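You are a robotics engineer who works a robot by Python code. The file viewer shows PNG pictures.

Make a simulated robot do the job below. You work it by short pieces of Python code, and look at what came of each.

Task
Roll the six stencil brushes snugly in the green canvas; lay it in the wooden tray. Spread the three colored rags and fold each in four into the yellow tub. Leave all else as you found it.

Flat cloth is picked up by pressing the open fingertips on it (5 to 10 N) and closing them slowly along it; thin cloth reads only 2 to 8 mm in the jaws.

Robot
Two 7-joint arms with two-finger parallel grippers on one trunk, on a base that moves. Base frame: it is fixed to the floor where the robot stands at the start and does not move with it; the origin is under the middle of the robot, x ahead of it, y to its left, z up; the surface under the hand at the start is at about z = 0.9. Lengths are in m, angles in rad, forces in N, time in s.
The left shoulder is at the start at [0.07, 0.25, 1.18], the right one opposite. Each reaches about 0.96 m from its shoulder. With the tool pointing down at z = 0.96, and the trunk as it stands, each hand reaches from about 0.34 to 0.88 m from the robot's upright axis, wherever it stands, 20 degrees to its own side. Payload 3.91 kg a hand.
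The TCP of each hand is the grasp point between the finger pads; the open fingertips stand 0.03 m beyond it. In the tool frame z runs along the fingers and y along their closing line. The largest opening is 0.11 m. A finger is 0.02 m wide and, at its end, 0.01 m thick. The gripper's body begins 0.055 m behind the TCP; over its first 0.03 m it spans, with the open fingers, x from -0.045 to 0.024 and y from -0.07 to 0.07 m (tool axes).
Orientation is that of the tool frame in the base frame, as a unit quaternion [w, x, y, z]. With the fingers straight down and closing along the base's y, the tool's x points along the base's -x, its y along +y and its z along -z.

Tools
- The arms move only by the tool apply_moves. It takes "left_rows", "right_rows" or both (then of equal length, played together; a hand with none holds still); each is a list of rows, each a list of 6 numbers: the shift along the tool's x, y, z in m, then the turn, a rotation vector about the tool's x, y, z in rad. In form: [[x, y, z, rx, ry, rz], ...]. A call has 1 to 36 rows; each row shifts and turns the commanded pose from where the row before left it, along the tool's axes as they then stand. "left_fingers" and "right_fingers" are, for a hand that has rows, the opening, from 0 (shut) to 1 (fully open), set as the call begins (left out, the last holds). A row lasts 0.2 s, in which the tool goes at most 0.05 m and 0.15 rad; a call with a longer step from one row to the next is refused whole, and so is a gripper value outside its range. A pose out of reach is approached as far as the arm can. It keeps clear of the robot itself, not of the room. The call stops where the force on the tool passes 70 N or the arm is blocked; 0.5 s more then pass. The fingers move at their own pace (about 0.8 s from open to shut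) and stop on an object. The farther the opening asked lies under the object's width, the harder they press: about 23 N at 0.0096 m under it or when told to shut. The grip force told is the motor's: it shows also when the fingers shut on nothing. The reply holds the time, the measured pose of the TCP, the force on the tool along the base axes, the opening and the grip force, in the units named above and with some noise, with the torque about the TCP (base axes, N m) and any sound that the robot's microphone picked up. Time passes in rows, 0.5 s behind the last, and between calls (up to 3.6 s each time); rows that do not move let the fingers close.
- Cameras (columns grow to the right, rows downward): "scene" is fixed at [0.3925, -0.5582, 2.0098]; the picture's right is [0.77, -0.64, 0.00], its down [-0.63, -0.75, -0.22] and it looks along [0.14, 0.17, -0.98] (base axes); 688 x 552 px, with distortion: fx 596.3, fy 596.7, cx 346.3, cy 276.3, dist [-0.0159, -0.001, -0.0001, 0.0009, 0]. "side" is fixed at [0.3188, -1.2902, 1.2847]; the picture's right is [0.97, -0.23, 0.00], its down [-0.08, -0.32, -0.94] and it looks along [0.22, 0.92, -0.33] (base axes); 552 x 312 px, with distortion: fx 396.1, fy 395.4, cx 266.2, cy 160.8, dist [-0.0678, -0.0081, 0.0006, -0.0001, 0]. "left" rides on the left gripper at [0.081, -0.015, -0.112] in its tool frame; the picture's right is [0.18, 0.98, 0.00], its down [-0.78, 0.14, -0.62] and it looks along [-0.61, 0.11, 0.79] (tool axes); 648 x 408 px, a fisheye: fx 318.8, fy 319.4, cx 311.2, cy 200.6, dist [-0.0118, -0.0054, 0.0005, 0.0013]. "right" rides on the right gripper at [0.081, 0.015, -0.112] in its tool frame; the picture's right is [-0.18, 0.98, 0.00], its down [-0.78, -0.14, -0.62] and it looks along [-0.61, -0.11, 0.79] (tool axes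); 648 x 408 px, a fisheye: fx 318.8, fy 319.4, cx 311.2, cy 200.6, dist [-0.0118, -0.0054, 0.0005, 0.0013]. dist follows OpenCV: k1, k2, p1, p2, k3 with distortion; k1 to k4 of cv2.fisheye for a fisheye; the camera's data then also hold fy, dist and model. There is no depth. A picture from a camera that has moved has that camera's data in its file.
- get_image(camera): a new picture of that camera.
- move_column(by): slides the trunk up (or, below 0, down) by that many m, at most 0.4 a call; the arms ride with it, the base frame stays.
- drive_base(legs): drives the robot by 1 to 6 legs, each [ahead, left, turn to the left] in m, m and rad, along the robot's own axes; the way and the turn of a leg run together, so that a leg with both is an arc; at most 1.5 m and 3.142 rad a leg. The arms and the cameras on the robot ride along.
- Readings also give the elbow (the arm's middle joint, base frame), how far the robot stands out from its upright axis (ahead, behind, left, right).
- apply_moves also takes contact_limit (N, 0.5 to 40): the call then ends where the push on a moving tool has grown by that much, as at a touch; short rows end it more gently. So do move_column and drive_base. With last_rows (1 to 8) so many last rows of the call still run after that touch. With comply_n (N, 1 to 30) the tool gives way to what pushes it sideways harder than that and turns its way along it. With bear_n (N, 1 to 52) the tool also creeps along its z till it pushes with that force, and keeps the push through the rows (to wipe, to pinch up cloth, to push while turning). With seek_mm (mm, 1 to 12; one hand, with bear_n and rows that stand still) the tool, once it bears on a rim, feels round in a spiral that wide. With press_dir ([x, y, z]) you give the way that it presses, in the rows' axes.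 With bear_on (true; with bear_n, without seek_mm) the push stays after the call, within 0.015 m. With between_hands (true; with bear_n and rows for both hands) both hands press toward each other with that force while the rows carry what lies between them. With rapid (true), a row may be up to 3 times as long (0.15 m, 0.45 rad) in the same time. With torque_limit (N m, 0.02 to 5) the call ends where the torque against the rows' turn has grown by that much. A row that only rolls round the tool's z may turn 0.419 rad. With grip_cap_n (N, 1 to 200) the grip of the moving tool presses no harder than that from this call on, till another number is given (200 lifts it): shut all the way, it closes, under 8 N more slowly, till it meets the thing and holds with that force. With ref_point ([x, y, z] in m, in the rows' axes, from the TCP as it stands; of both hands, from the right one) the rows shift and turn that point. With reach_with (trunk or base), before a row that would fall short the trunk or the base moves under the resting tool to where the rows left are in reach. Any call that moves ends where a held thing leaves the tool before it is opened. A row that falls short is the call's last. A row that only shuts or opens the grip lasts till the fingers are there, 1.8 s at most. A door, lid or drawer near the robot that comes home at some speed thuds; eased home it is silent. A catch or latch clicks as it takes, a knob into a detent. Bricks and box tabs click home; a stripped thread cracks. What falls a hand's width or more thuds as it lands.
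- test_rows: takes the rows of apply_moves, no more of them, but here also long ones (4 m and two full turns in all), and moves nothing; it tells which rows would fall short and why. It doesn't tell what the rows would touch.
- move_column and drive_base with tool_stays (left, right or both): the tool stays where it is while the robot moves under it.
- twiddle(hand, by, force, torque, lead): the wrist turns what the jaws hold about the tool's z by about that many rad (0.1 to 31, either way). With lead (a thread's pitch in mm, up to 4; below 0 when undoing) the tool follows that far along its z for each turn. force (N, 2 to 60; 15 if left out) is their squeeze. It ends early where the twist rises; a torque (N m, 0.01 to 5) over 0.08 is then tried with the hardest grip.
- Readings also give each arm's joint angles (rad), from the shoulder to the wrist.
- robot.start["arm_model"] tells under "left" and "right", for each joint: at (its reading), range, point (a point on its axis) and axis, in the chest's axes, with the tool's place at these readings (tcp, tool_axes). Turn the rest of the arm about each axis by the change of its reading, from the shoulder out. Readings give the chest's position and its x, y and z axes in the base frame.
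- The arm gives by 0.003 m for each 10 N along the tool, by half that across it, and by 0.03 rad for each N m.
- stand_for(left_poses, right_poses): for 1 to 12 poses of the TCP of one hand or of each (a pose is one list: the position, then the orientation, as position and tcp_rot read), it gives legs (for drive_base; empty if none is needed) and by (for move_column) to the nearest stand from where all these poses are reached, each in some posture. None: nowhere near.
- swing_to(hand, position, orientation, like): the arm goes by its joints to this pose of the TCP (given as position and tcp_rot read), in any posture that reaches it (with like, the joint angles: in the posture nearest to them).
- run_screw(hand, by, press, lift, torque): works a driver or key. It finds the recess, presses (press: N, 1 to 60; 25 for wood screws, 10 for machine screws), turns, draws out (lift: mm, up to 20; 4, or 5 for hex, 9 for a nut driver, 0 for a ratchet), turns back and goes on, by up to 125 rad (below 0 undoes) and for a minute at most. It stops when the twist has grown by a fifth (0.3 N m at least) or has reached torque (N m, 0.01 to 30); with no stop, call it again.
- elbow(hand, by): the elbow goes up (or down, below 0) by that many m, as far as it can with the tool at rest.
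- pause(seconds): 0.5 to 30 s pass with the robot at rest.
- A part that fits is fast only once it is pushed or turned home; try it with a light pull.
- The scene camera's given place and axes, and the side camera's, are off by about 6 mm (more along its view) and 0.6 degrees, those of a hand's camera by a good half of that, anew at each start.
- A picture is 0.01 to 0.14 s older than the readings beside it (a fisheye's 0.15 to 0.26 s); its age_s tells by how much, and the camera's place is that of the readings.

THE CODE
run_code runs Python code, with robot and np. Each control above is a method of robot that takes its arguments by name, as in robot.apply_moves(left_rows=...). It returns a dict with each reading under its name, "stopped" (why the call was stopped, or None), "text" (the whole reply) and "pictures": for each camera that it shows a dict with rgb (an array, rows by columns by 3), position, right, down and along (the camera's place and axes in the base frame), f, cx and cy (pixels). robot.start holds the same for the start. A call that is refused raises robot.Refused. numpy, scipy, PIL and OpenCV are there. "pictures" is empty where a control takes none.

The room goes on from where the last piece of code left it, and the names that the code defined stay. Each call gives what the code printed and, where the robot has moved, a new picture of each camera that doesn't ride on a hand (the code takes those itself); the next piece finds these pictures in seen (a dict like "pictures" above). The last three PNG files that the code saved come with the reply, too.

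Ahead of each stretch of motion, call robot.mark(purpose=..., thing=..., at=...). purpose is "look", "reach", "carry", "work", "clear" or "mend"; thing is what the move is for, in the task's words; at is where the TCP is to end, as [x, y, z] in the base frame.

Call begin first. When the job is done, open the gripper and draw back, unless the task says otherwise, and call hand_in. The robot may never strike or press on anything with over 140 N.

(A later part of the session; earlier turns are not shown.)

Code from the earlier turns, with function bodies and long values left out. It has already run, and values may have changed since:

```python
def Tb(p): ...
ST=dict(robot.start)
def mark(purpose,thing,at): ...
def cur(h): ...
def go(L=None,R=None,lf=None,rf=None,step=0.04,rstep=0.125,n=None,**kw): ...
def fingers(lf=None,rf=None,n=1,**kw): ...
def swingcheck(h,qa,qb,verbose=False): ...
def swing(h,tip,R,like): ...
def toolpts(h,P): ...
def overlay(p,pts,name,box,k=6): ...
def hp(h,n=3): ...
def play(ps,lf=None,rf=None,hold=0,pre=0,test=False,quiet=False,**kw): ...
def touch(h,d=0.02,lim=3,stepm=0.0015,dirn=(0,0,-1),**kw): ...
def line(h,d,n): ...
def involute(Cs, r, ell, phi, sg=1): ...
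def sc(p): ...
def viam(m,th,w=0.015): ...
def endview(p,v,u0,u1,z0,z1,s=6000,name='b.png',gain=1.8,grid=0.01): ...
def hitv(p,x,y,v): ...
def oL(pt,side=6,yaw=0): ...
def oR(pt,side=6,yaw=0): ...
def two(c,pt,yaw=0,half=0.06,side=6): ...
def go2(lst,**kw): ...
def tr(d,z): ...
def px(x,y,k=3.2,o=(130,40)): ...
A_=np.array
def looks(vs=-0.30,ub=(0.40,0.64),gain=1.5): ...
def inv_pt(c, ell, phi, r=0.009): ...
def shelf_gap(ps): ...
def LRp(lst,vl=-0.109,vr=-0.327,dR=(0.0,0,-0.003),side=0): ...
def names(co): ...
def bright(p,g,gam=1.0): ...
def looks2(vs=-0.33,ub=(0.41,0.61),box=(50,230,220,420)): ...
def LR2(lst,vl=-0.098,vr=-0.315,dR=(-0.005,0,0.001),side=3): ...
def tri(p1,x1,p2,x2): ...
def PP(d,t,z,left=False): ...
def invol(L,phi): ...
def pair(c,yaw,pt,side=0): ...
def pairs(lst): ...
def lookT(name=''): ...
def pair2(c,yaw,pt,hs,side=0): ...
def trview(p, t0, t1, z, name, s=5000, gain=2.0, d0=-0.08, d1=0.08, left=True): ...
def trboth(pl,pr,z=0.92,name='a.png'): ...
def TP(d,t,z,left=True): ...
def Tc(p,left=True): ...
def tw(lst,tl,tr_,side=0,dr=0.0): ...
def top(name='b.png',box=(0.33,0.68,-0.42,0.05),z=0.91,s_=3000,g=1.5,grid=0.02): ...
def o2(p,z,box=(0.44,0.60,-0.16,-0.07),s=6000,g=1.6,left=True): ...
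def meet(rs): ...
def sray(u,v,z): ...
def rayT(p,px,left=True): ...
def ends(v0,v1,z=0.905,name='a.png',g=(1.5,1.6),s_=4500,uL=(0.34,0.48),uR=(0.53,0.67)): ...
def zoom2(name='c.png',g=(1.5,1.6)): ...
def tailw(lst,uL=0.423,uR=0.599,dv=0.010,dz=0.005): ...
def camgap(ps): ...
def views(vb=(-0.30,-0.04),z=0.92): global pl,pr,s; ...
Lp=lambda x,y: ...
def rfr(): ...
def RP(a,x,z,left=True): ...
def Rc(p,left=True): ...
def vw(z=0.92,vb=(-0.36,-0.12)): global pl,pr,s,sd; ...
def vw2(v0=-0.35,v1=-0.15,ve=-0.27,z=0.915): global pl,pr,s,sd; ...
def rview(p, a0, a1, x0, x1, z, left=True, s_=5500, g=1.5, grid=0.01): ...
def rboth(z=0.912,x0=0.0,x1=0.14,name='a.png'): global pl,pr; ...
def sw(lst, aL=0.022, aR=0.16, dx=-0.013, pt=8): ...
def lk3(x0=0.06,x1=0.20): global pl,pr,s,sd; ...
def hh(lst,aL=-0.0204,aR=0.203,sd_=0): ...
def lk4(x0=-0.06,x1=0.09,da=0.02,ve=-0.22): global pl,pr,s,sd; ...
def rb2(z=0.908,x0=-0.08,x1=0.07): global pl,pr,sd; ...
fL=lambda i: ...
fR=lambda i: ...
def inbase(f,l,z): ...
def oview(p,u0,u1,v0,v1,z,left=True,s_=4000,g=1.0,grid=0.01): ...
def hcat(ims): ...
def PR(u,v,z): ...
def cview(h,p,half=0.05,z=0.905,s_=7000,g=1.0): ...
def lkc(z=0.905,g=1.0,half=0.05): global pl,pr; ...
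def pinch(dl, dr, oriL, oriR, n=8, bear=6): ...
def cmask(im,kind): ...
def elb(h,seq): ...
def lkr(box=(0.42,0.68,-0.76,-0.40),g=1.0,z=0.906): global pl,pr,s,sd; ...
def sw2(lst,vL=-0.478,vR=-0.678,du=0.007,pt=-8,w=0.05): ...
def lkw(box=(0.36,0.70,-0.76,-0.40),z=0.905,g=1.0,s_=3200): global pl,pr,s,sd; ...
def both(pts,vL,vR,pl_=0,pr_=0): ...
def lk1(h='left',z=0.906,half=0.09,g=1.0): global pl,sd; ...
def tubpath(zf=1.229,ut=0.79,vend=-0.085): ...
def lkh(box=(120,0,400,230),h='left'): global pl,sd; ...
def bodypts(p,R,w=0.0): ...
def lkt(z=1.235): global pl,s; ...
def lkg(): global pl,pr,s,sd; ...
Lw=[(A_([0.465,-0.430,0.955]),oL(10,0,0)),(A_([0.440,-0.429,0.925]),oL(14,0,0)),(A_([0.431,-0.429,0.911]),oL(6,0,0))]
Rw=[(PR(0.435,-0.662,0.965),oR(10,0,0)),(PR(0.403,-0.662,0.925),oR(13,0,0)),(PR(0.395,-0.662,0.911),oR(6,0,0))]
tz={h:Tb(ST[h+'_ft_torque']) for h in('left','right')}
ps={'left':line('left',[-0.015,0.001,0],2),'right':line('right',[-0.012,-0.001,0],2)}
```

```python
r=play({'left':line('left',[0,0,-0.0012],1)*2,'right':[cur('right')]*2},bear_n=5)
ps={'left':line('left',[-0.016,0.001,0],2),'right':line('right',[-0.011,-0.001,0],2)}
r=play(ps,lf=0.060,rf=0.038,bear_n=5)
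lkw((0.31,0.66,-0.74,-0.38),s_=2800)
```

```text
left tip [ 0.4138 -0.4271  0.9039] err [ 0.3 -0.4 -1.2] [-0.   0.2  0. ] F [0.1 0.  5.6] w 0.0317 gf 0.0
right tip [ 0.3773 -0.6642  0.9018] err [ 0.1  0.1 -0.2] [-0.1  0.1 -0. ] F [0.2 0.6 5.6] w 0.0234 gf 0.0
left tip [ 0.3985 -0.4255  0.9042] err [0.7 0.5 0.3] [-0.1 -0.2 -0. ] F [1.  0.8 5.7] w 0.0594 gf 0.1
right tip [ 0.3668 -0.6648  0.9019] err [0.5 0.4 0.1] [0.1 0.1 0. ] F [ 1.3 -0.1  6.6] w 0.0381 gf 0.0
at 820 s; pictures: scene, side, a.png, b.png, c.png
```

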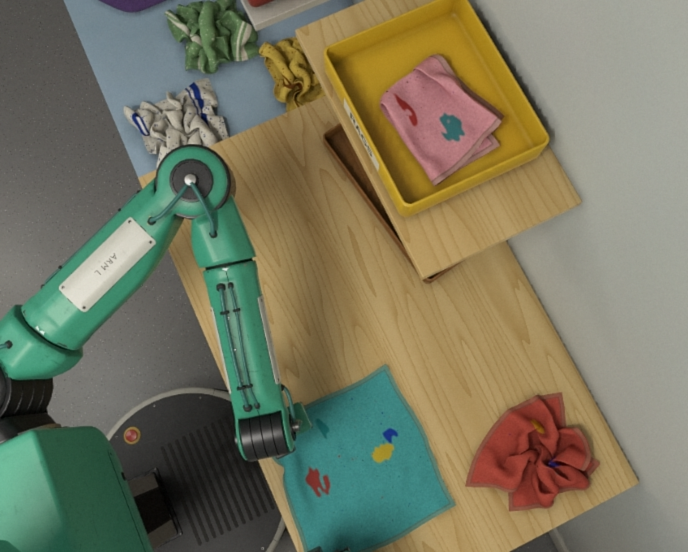

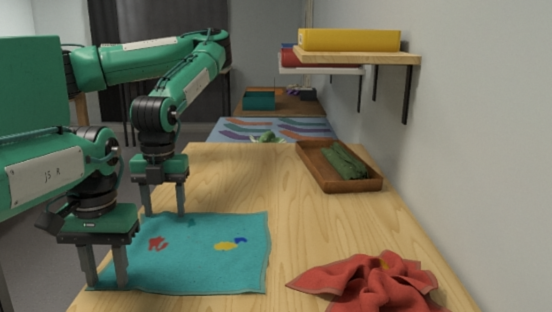

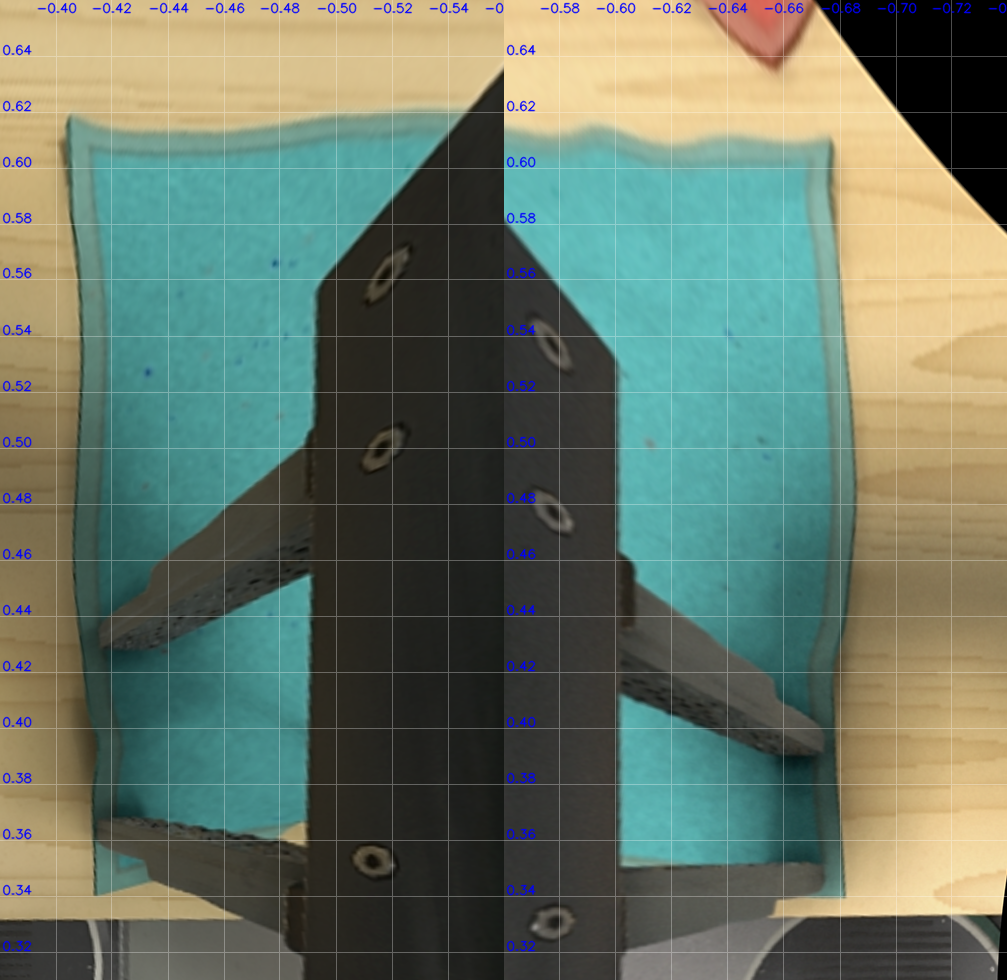

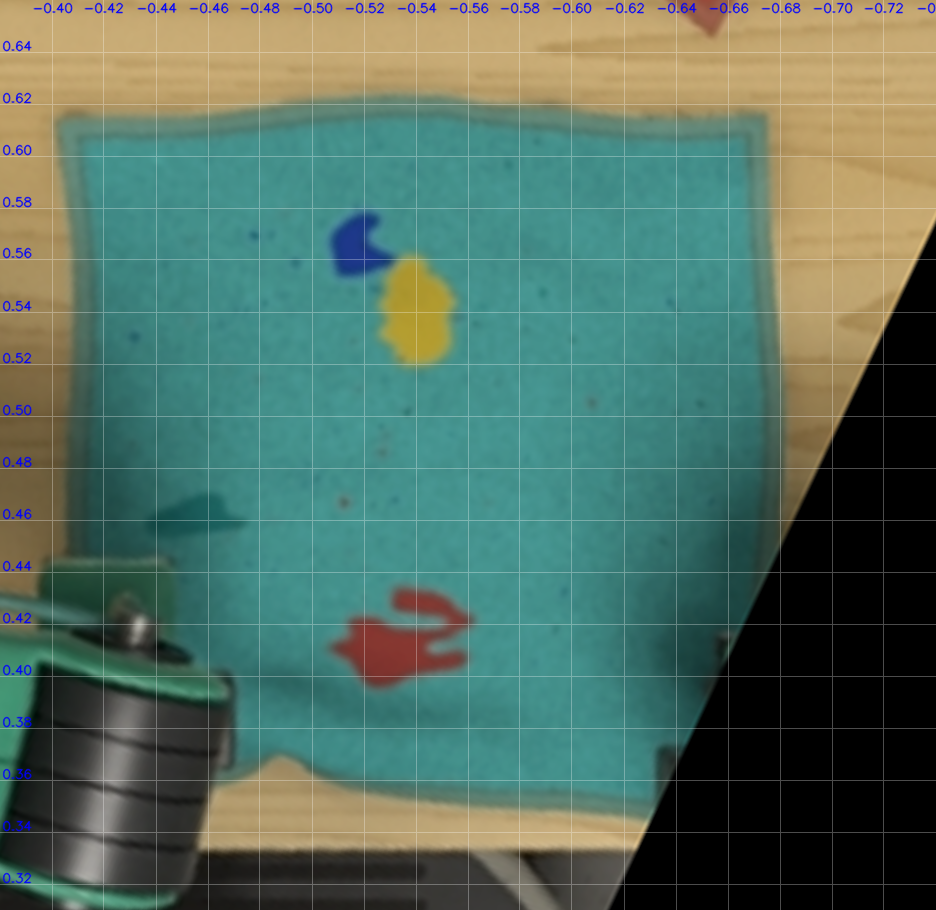

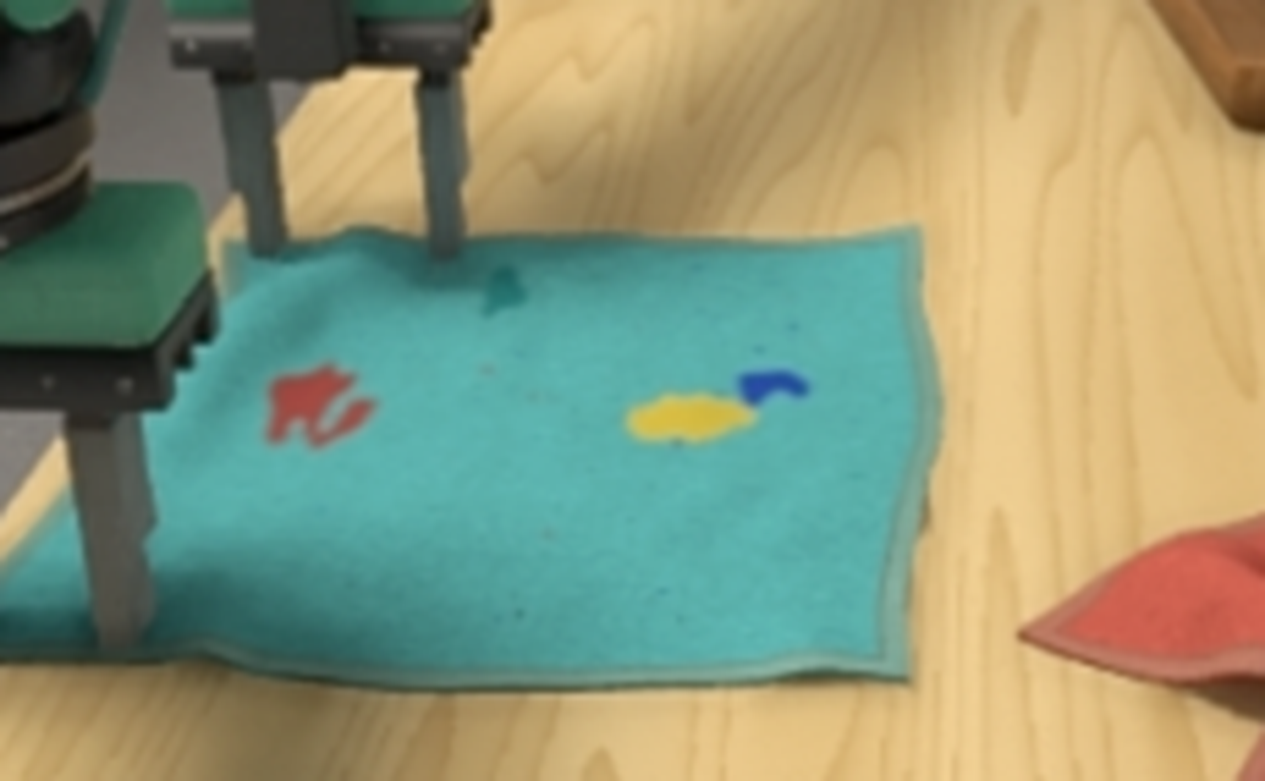

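```python
mark('reach','teal rag side edges',[0.470,-0.421,0.935])
Lw=[(A_([0.402,-0.425,0.922]),oL(-0.5,0,0)),(A_([0.44,-0.423,0.935]),oL(-0.3,0,0)),(A_([0.4704,-0.421,0.913]),oL(-0.3,0,0))]
Rw=[(PR(0.373,-0.665,0.922),oR(0,0,0)),(PR(0.425,-0.669,0.938),oR(0.3,0,0)),(PR(0.4684,-0.671,0.913),oR(0.4,0,0))]
go(L=Lw,R=Rw,lf=0.046,rf=0.046,step=0.022)
tz={h:Tb(ST[h+'_ft_torque']) for h in('left','right')}
lkw((0.31,0.66,-0.74,-0.38),s_=2800,z=0.904)
```

```text
left tip [ 0.4699 -0.4209  0.9112] err [-0.5  0.1 -1.8] [ 0.3 -0.1  0.1] F [-0.4 -0.4  0.4] w 0.0466 gf 0.0
right tip [ 0.4649 -0.6712  0.9085] err [-0.5 -0.2 -1.5] [-0.2 -0.1 -0. ] F [-0.5  0.5  0.8] w 0.0461 gf 0.0
at 821 s; pictures: scene, side, a.png, b.png, c.png
```

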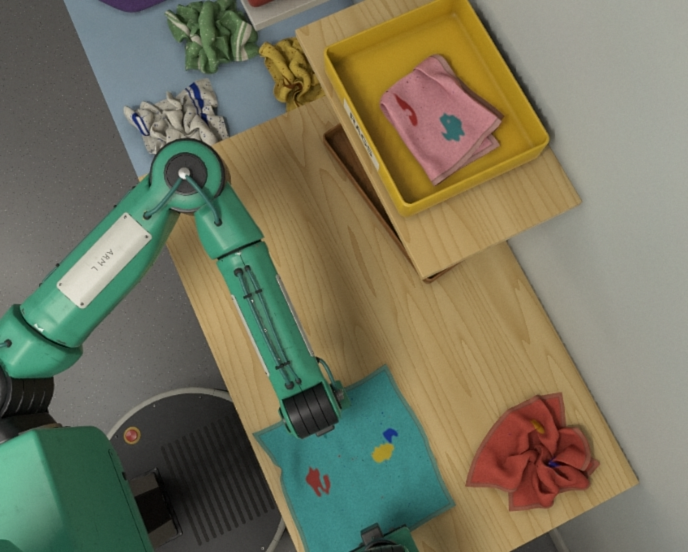

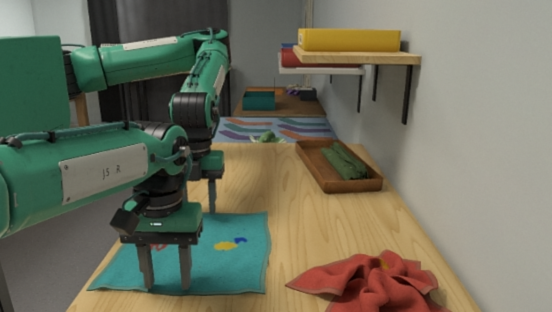

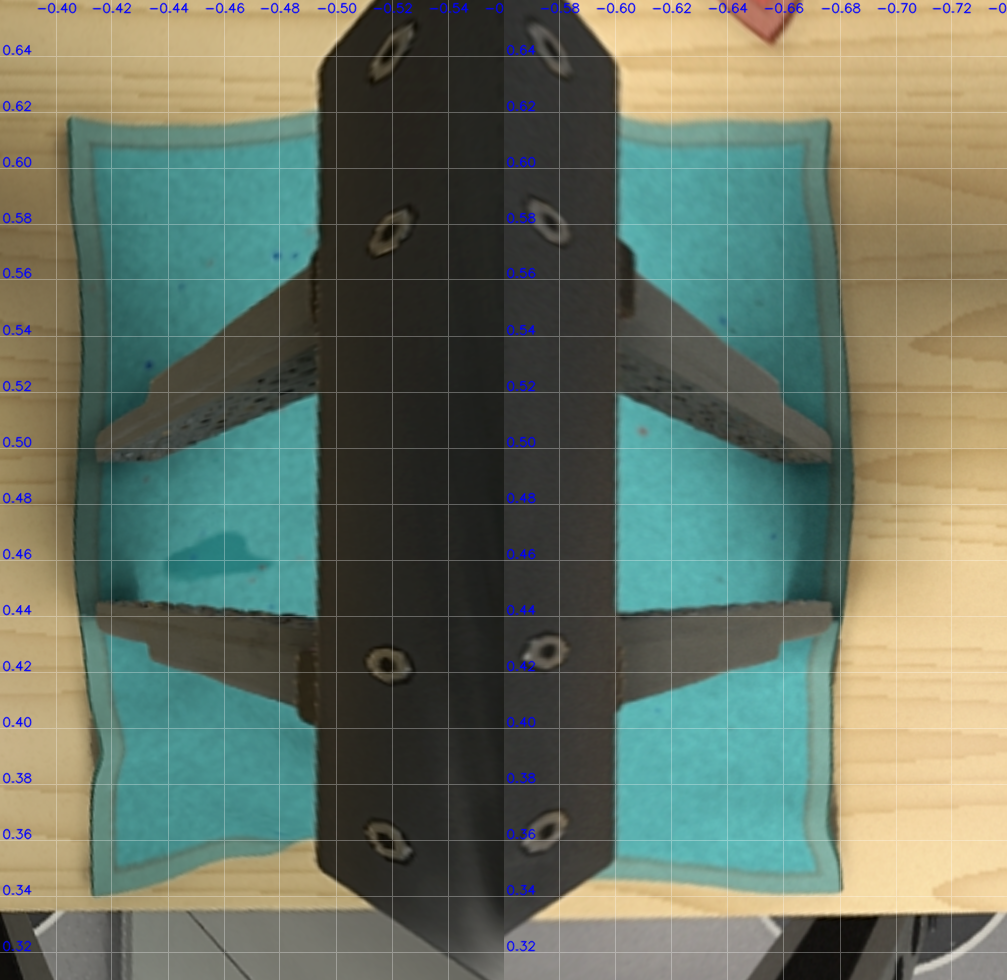

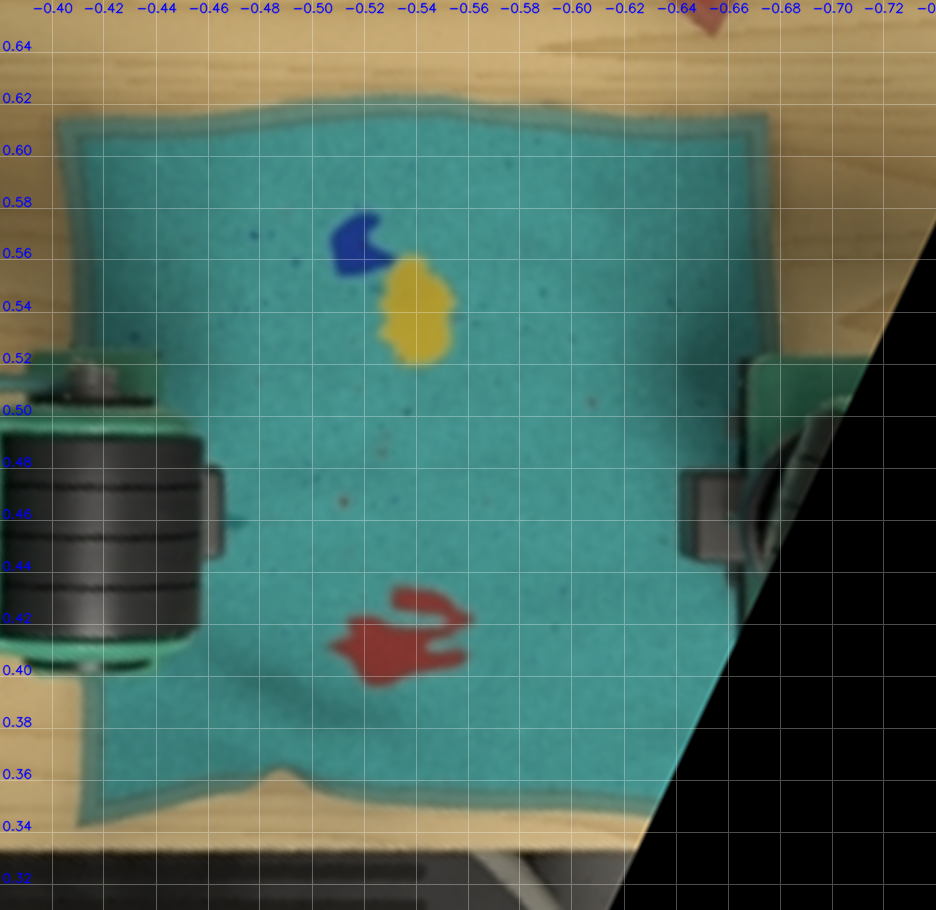

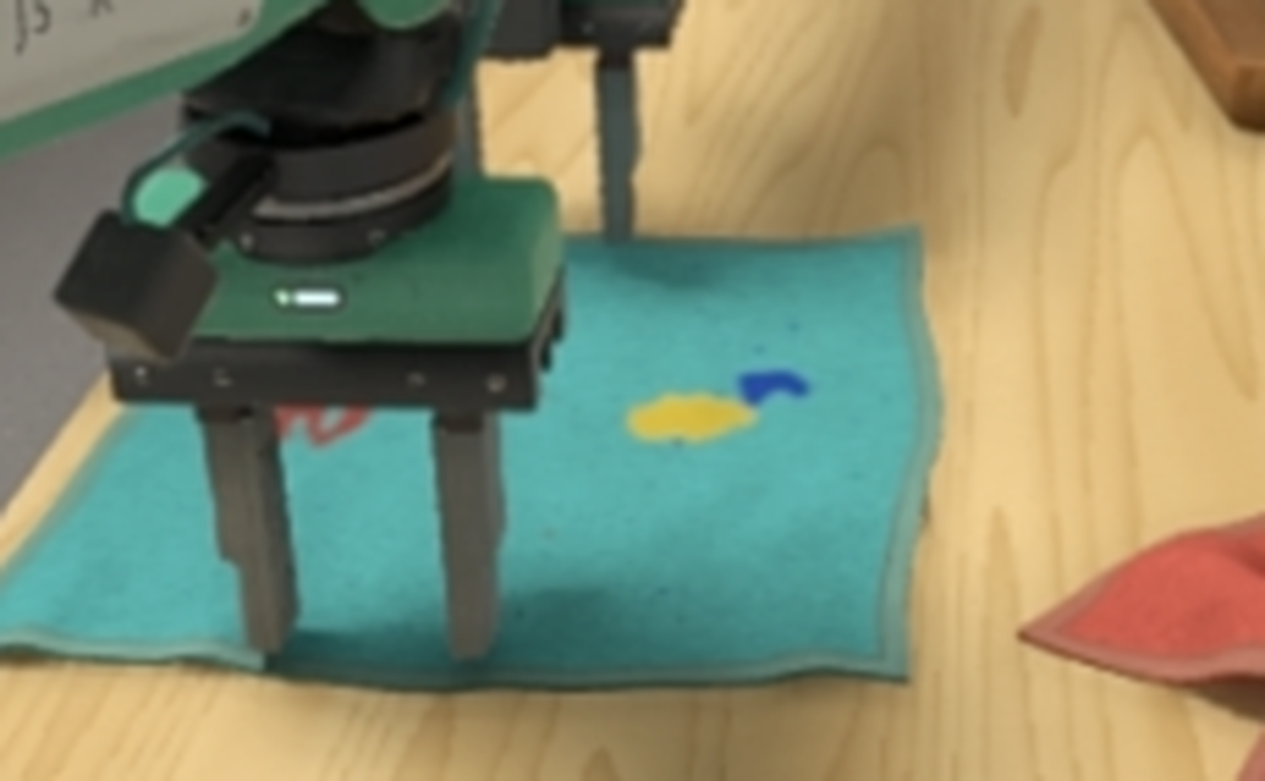

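```python
go(L=[(A_([0.4715,-0.422,0.9052]),oL(-0.3,0,0))],R=[(PR(0.4705,-0.670,0.9055),oR(0.4,0,0))],n=2)
r=play({h:[cur(h)]*3 for h in('left','right')},bear_n=6)
for h in('left','right'): print(h,(Tb(ST[h+'_ft_torque'])-tz[h]).round(3))
```

```text
left tip [ 0.4718 -0.4224  0.906 ] err [ 0.3 -0.4  0.8] [-0.1  0.2  0.1] F [-0.2 -0.3  0.6] w 0.0466 gf 0.0
right tip [ 0.4674 -0.6702  0.9029] err [-0.1 -0.2  0.4] [-0.3 -0.2 -0. ] F [-0.5  0.2  0.6] w 0.0461 gf 0.0
left tip [ 0.4718 -0.4221  0.9038] err [-0.   0.2 -2.2] [-0.  -0.3  0. ] F [ 1.6 -0.   7.2] w 0.0462 gf 0.1
right tip [ 0.4677 -0.6699  0.9014] err [ 0.3  0.4 -1.5] [0. 0. 0.] F [-0.5 -0.   7.6] w 0.0461 gf 0.2
left [ 0.029  0.049 -0.01 ]
right [-0.02   0.119  0.01 ]
at 823 s; pictures: scene, side
```

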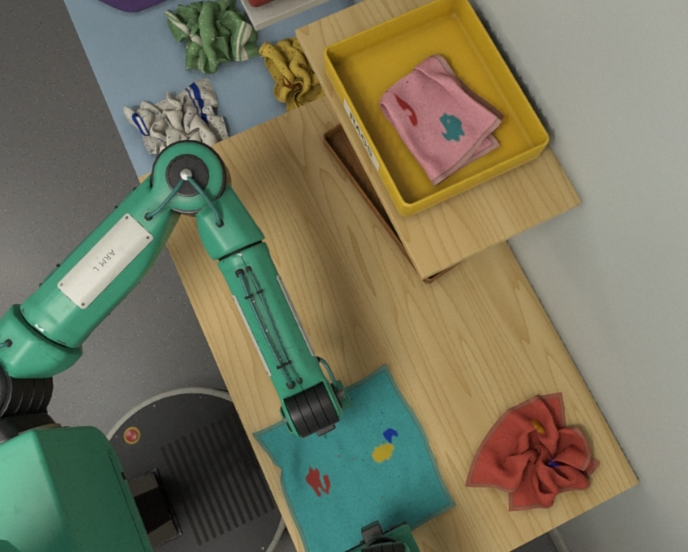

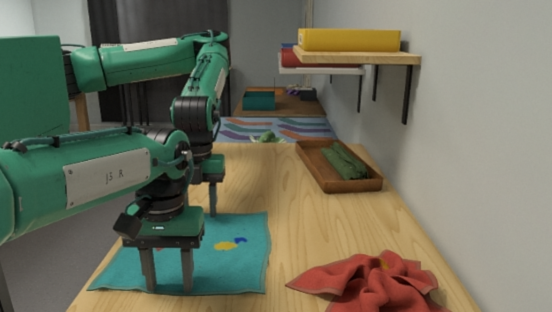

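```python
pL=cur('left')[0];pR=cur('right')[0]
r=play({'left':[(pL,oL(0.1,0,0))]*18,'right':[(pR,oR(0.85,0,0))]*18},lf=0,rf=0,bear_n=6,grip_cap_n=7.8)
lkw((0.33,0.66,-0.74,-0.38),s_=2800,z=0.904); lkc(0.904)
```

```text
left tip [ 0.4714 -0.4224  0.9039] err [-0.4 -0.2  0.1] [ 0.3 -0.1  0.1] F [-0.9 -0.3  6.6] w 0.0029 gf 7.5
right tip [ 0.467  -0.6699  0.9014] err [-0.7 -0.1  0. ] [ 0.2 -0.2  0.2] F [-1.   0.4  7.9] w 0.0029 gf 7.2
at 827 s; pictures: scene, side, c.png, a.png, b.png
```

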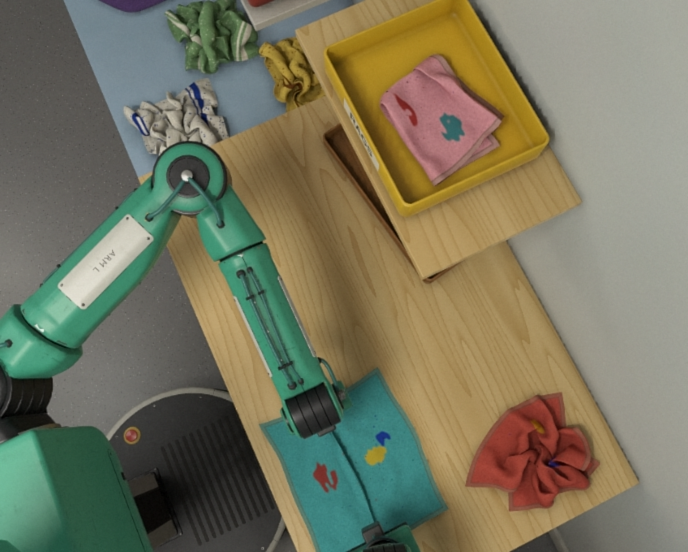

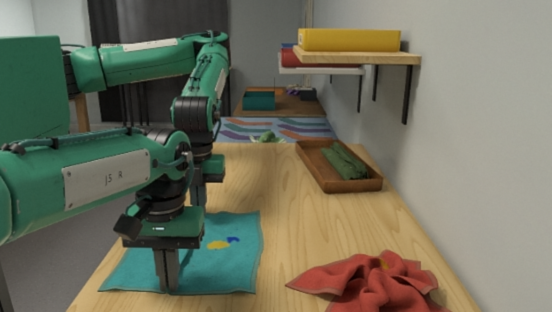

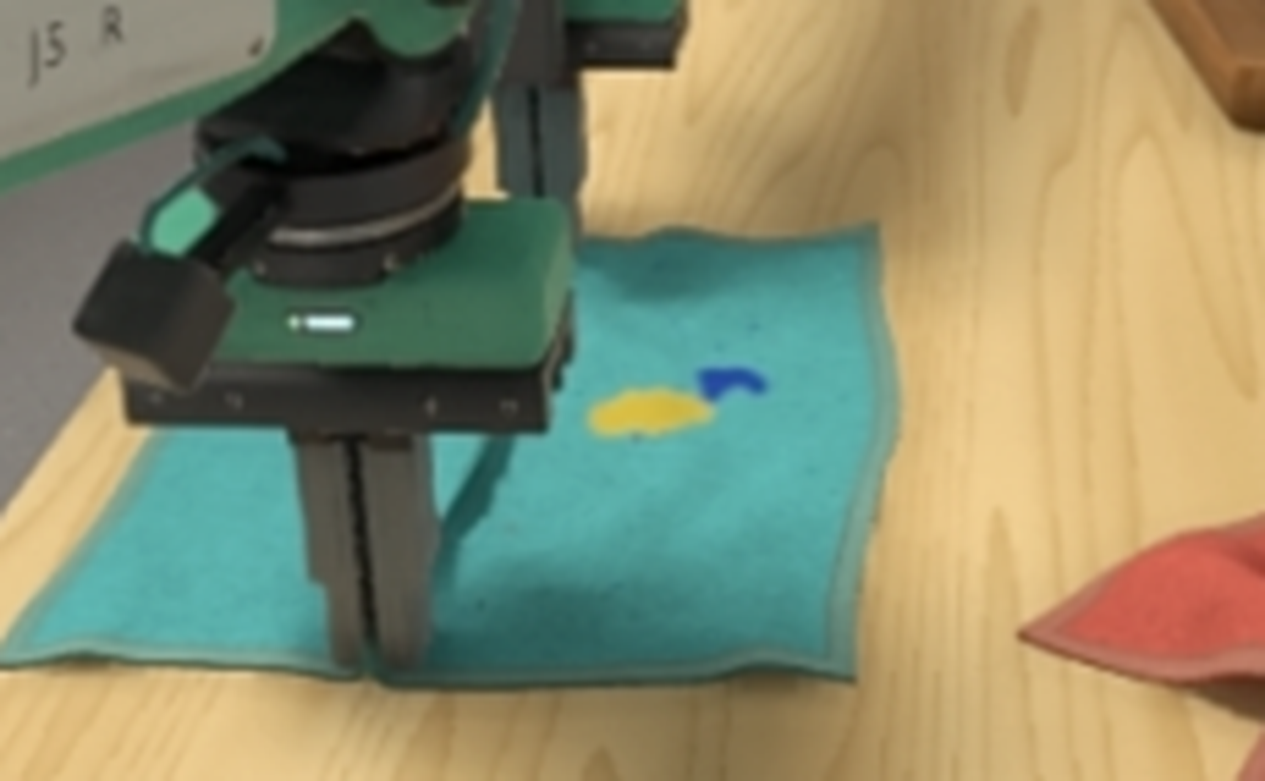

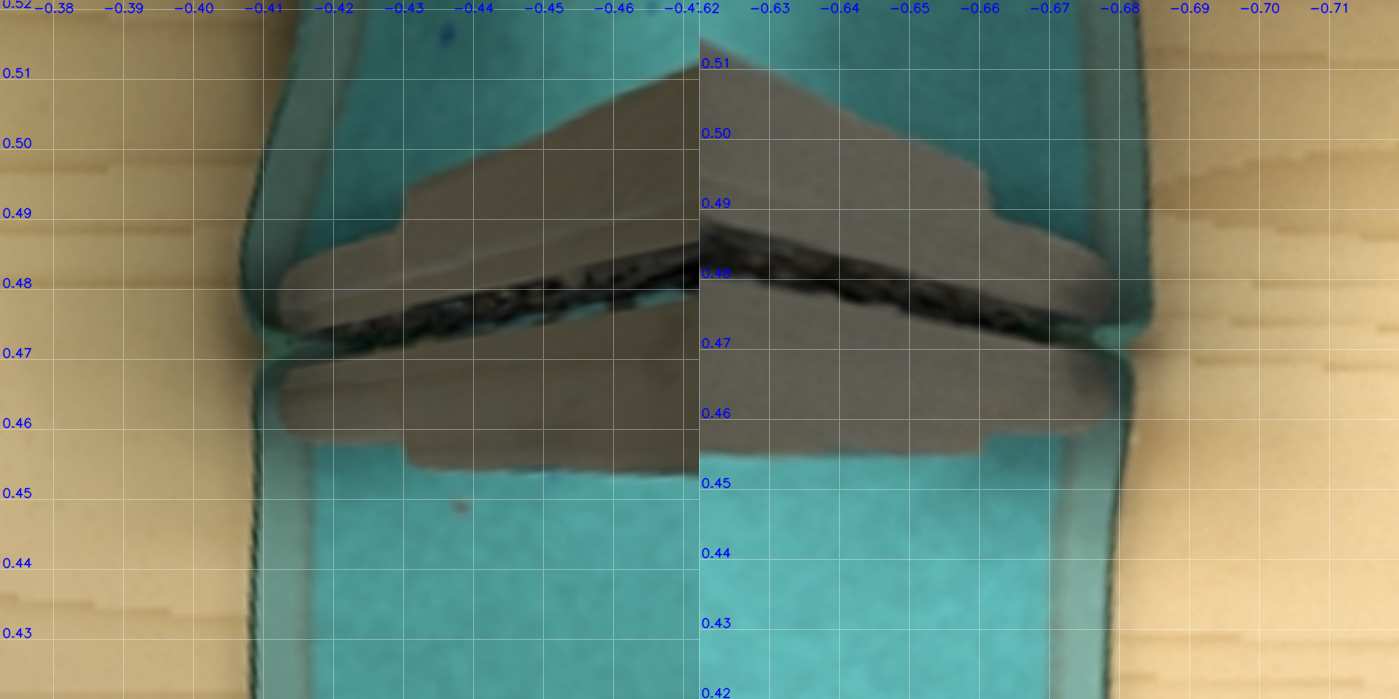

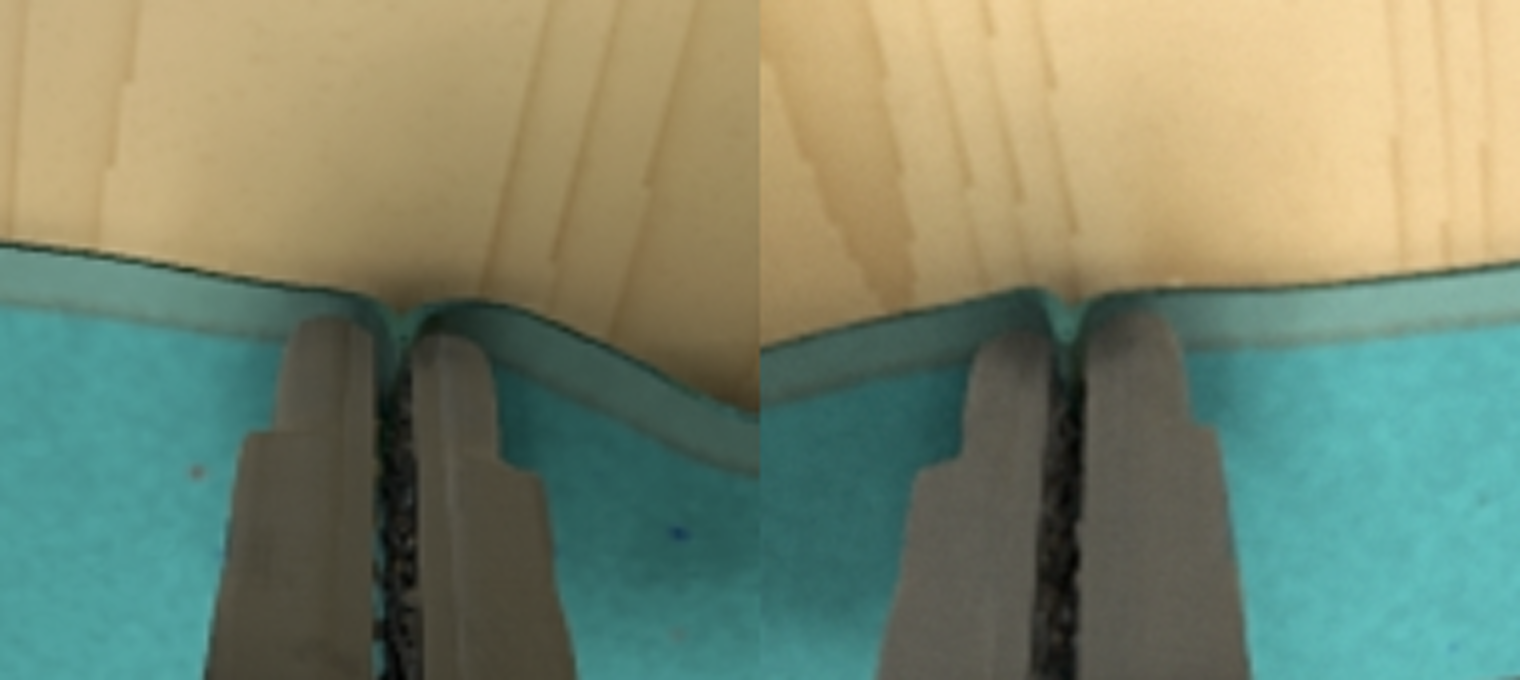

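```python
mark('work','teal rag',[0.56,-0.422,0.94])
vL,vR=-0.4225,-0.6695
go(**both([(0.468,0.95),(0.44,1.02),(0.425,1.048)],vL,vR),lf=0,rf=0,grip_cap_n=200,step=0.022,hold=2)
lkg()
```

```text
left tip [ 0.4258 -0.4211  1.0466] err [ 0.8  1.4 -1.4] [-0.1  0.2 -0.5] F [-0.1 -0.4  0.3] w 0.0026 gf 23.2
right tip [ 0.423  -0.67    1.0426] err [ 1.  -0.5 -2.4] [0.  0.3 0.2] F [-0.4  0.7  0.3] w 0.0026 gf 23.4
at 830 s; pictures: scene, side, c.png, a.png
```

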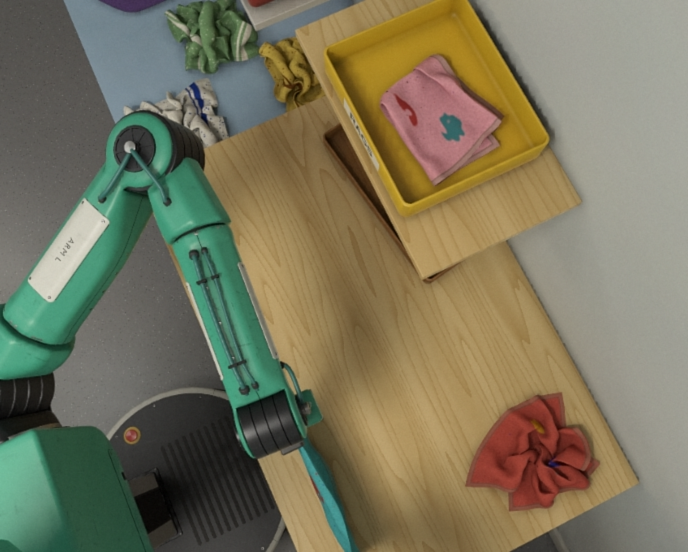

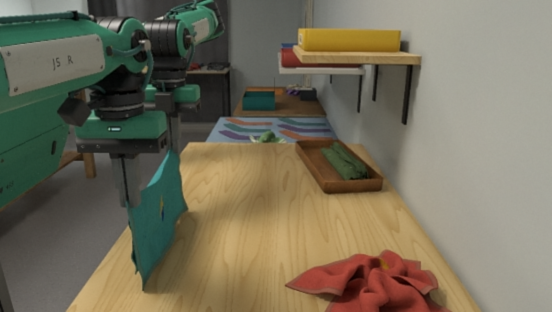

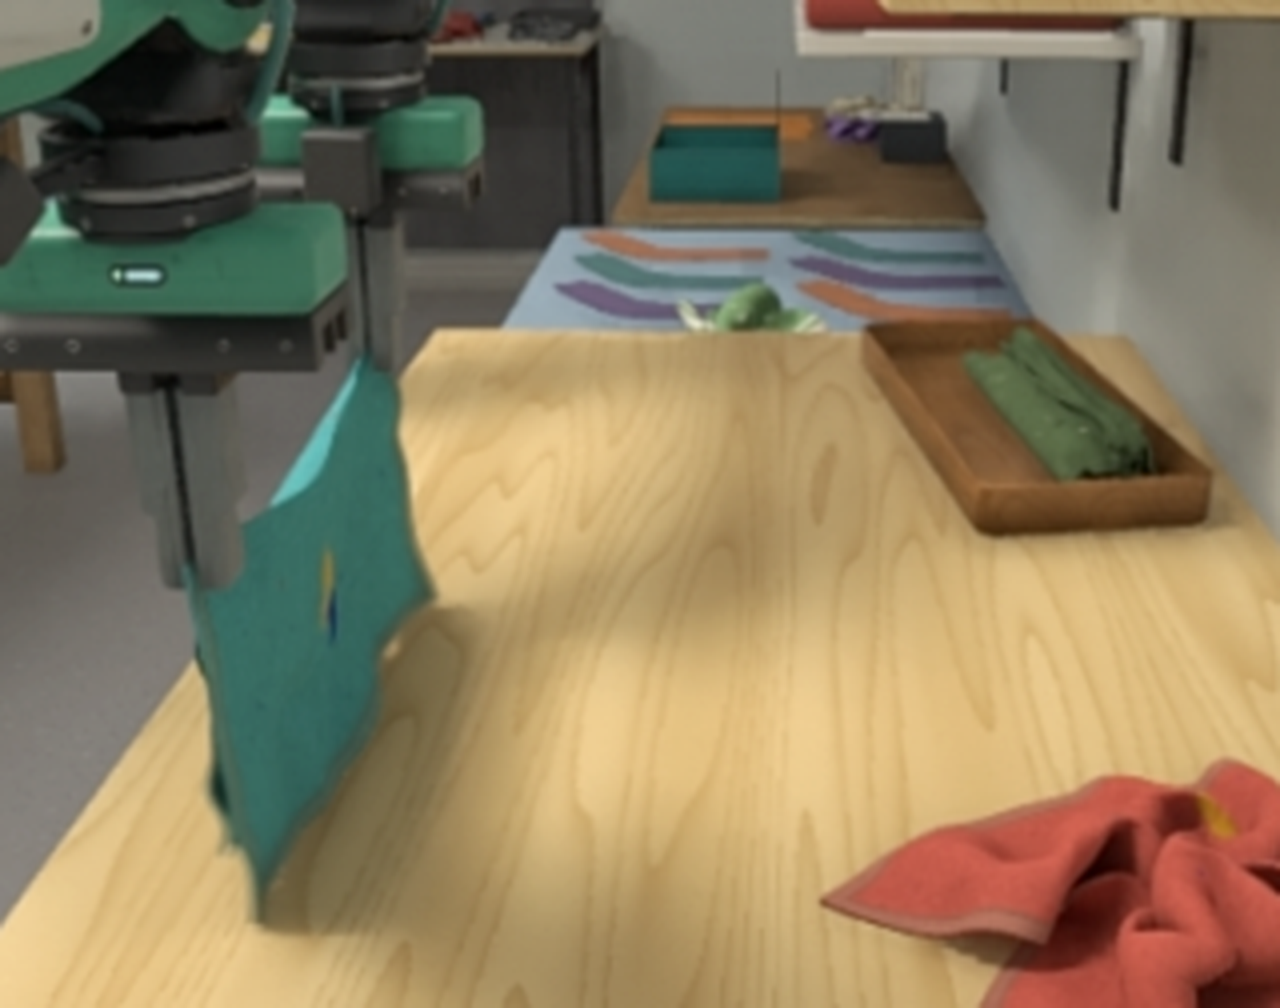

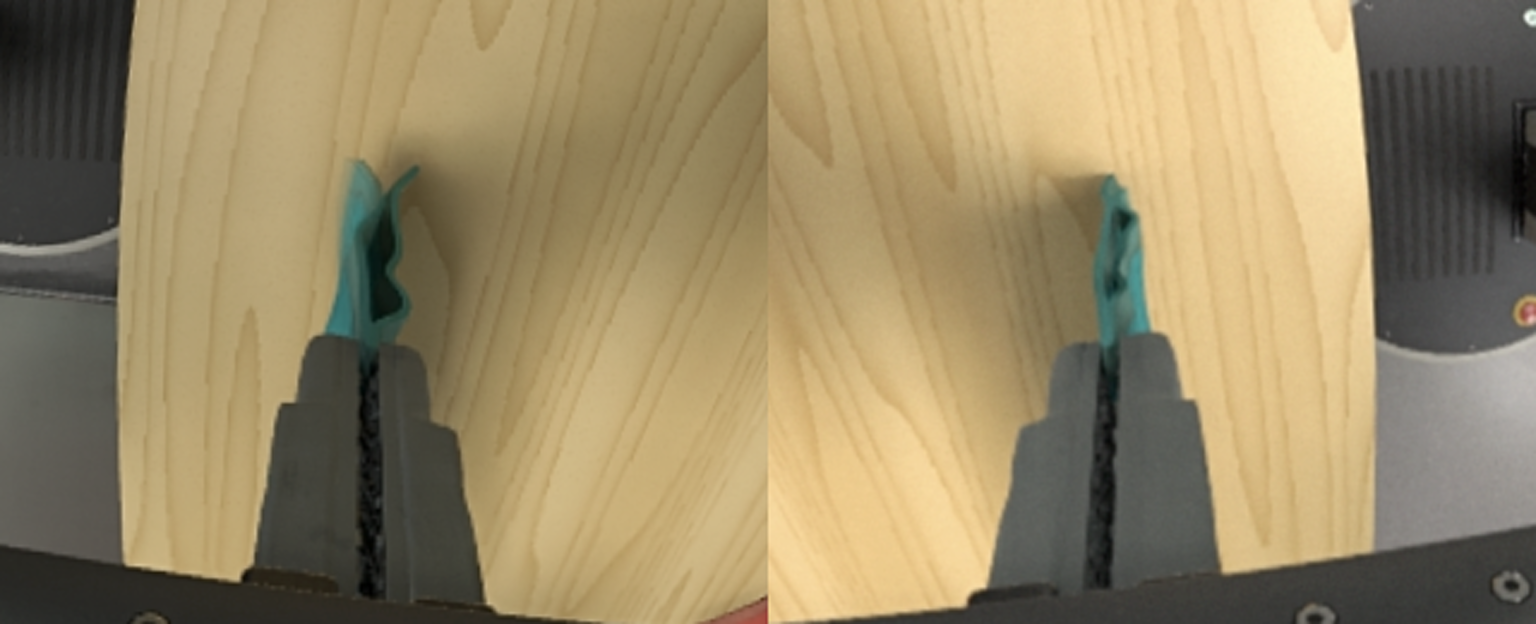

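```python
pts=[(0.47,1.027,3),(0.52,0.975,12),(0.558,0.933,24),(0.572,0.915,31)]
Lw=[(A_([u,vL,z]),oL(p,0,0)) for u,z,p in pts]; Rw=[(PR(u,vR,z),oR(p,0,0)) for u,z,p in pts]
elb('left',Lw[-1:]);elb('right',Rw[-1:]); print(shelf_gap(Lw))
go(L=Lw,R=Rw,step=0.014,hold=1)
lkw((0.38,0.66,-0.72,-0.38),s_=3000,z=0.906)
```

```text
left [ 1.54  0.27 -1.71  1.27  2.04 -1.71 -0.57] 0.0 elb [ 0.47 -0.12  1.16] wr [ 0.69 -0.42  1.1 ] dcam 1.06
right [ 1.52  0.61 -1.68  1.44  1.95 -1.79 -0.73] 0.0 elb [ 0.42 -0.92  1.16] wr [ 0.68 -0.67  1.1 ] dcam 0.35
[0.205 0.12  0.082 0.103]
left tip [ 0.5721 -0.4227  0.9144] err [ 0.1 -0.2 -0.6] [-0.2 -0.2 -0. ] F [-0.1 -0.8  1. ] w 0.0026 gf 23.1
right tip [ 0.569  -0.6696  0.9129] err [ 0.  -0.1  0.9] [-0.1 -0.  -0.3] F [0.3 1.3 4.7] w 0.0026 gf 23.2
at 834 s; pictures: scene, side, a.png, b.png, c.png
```

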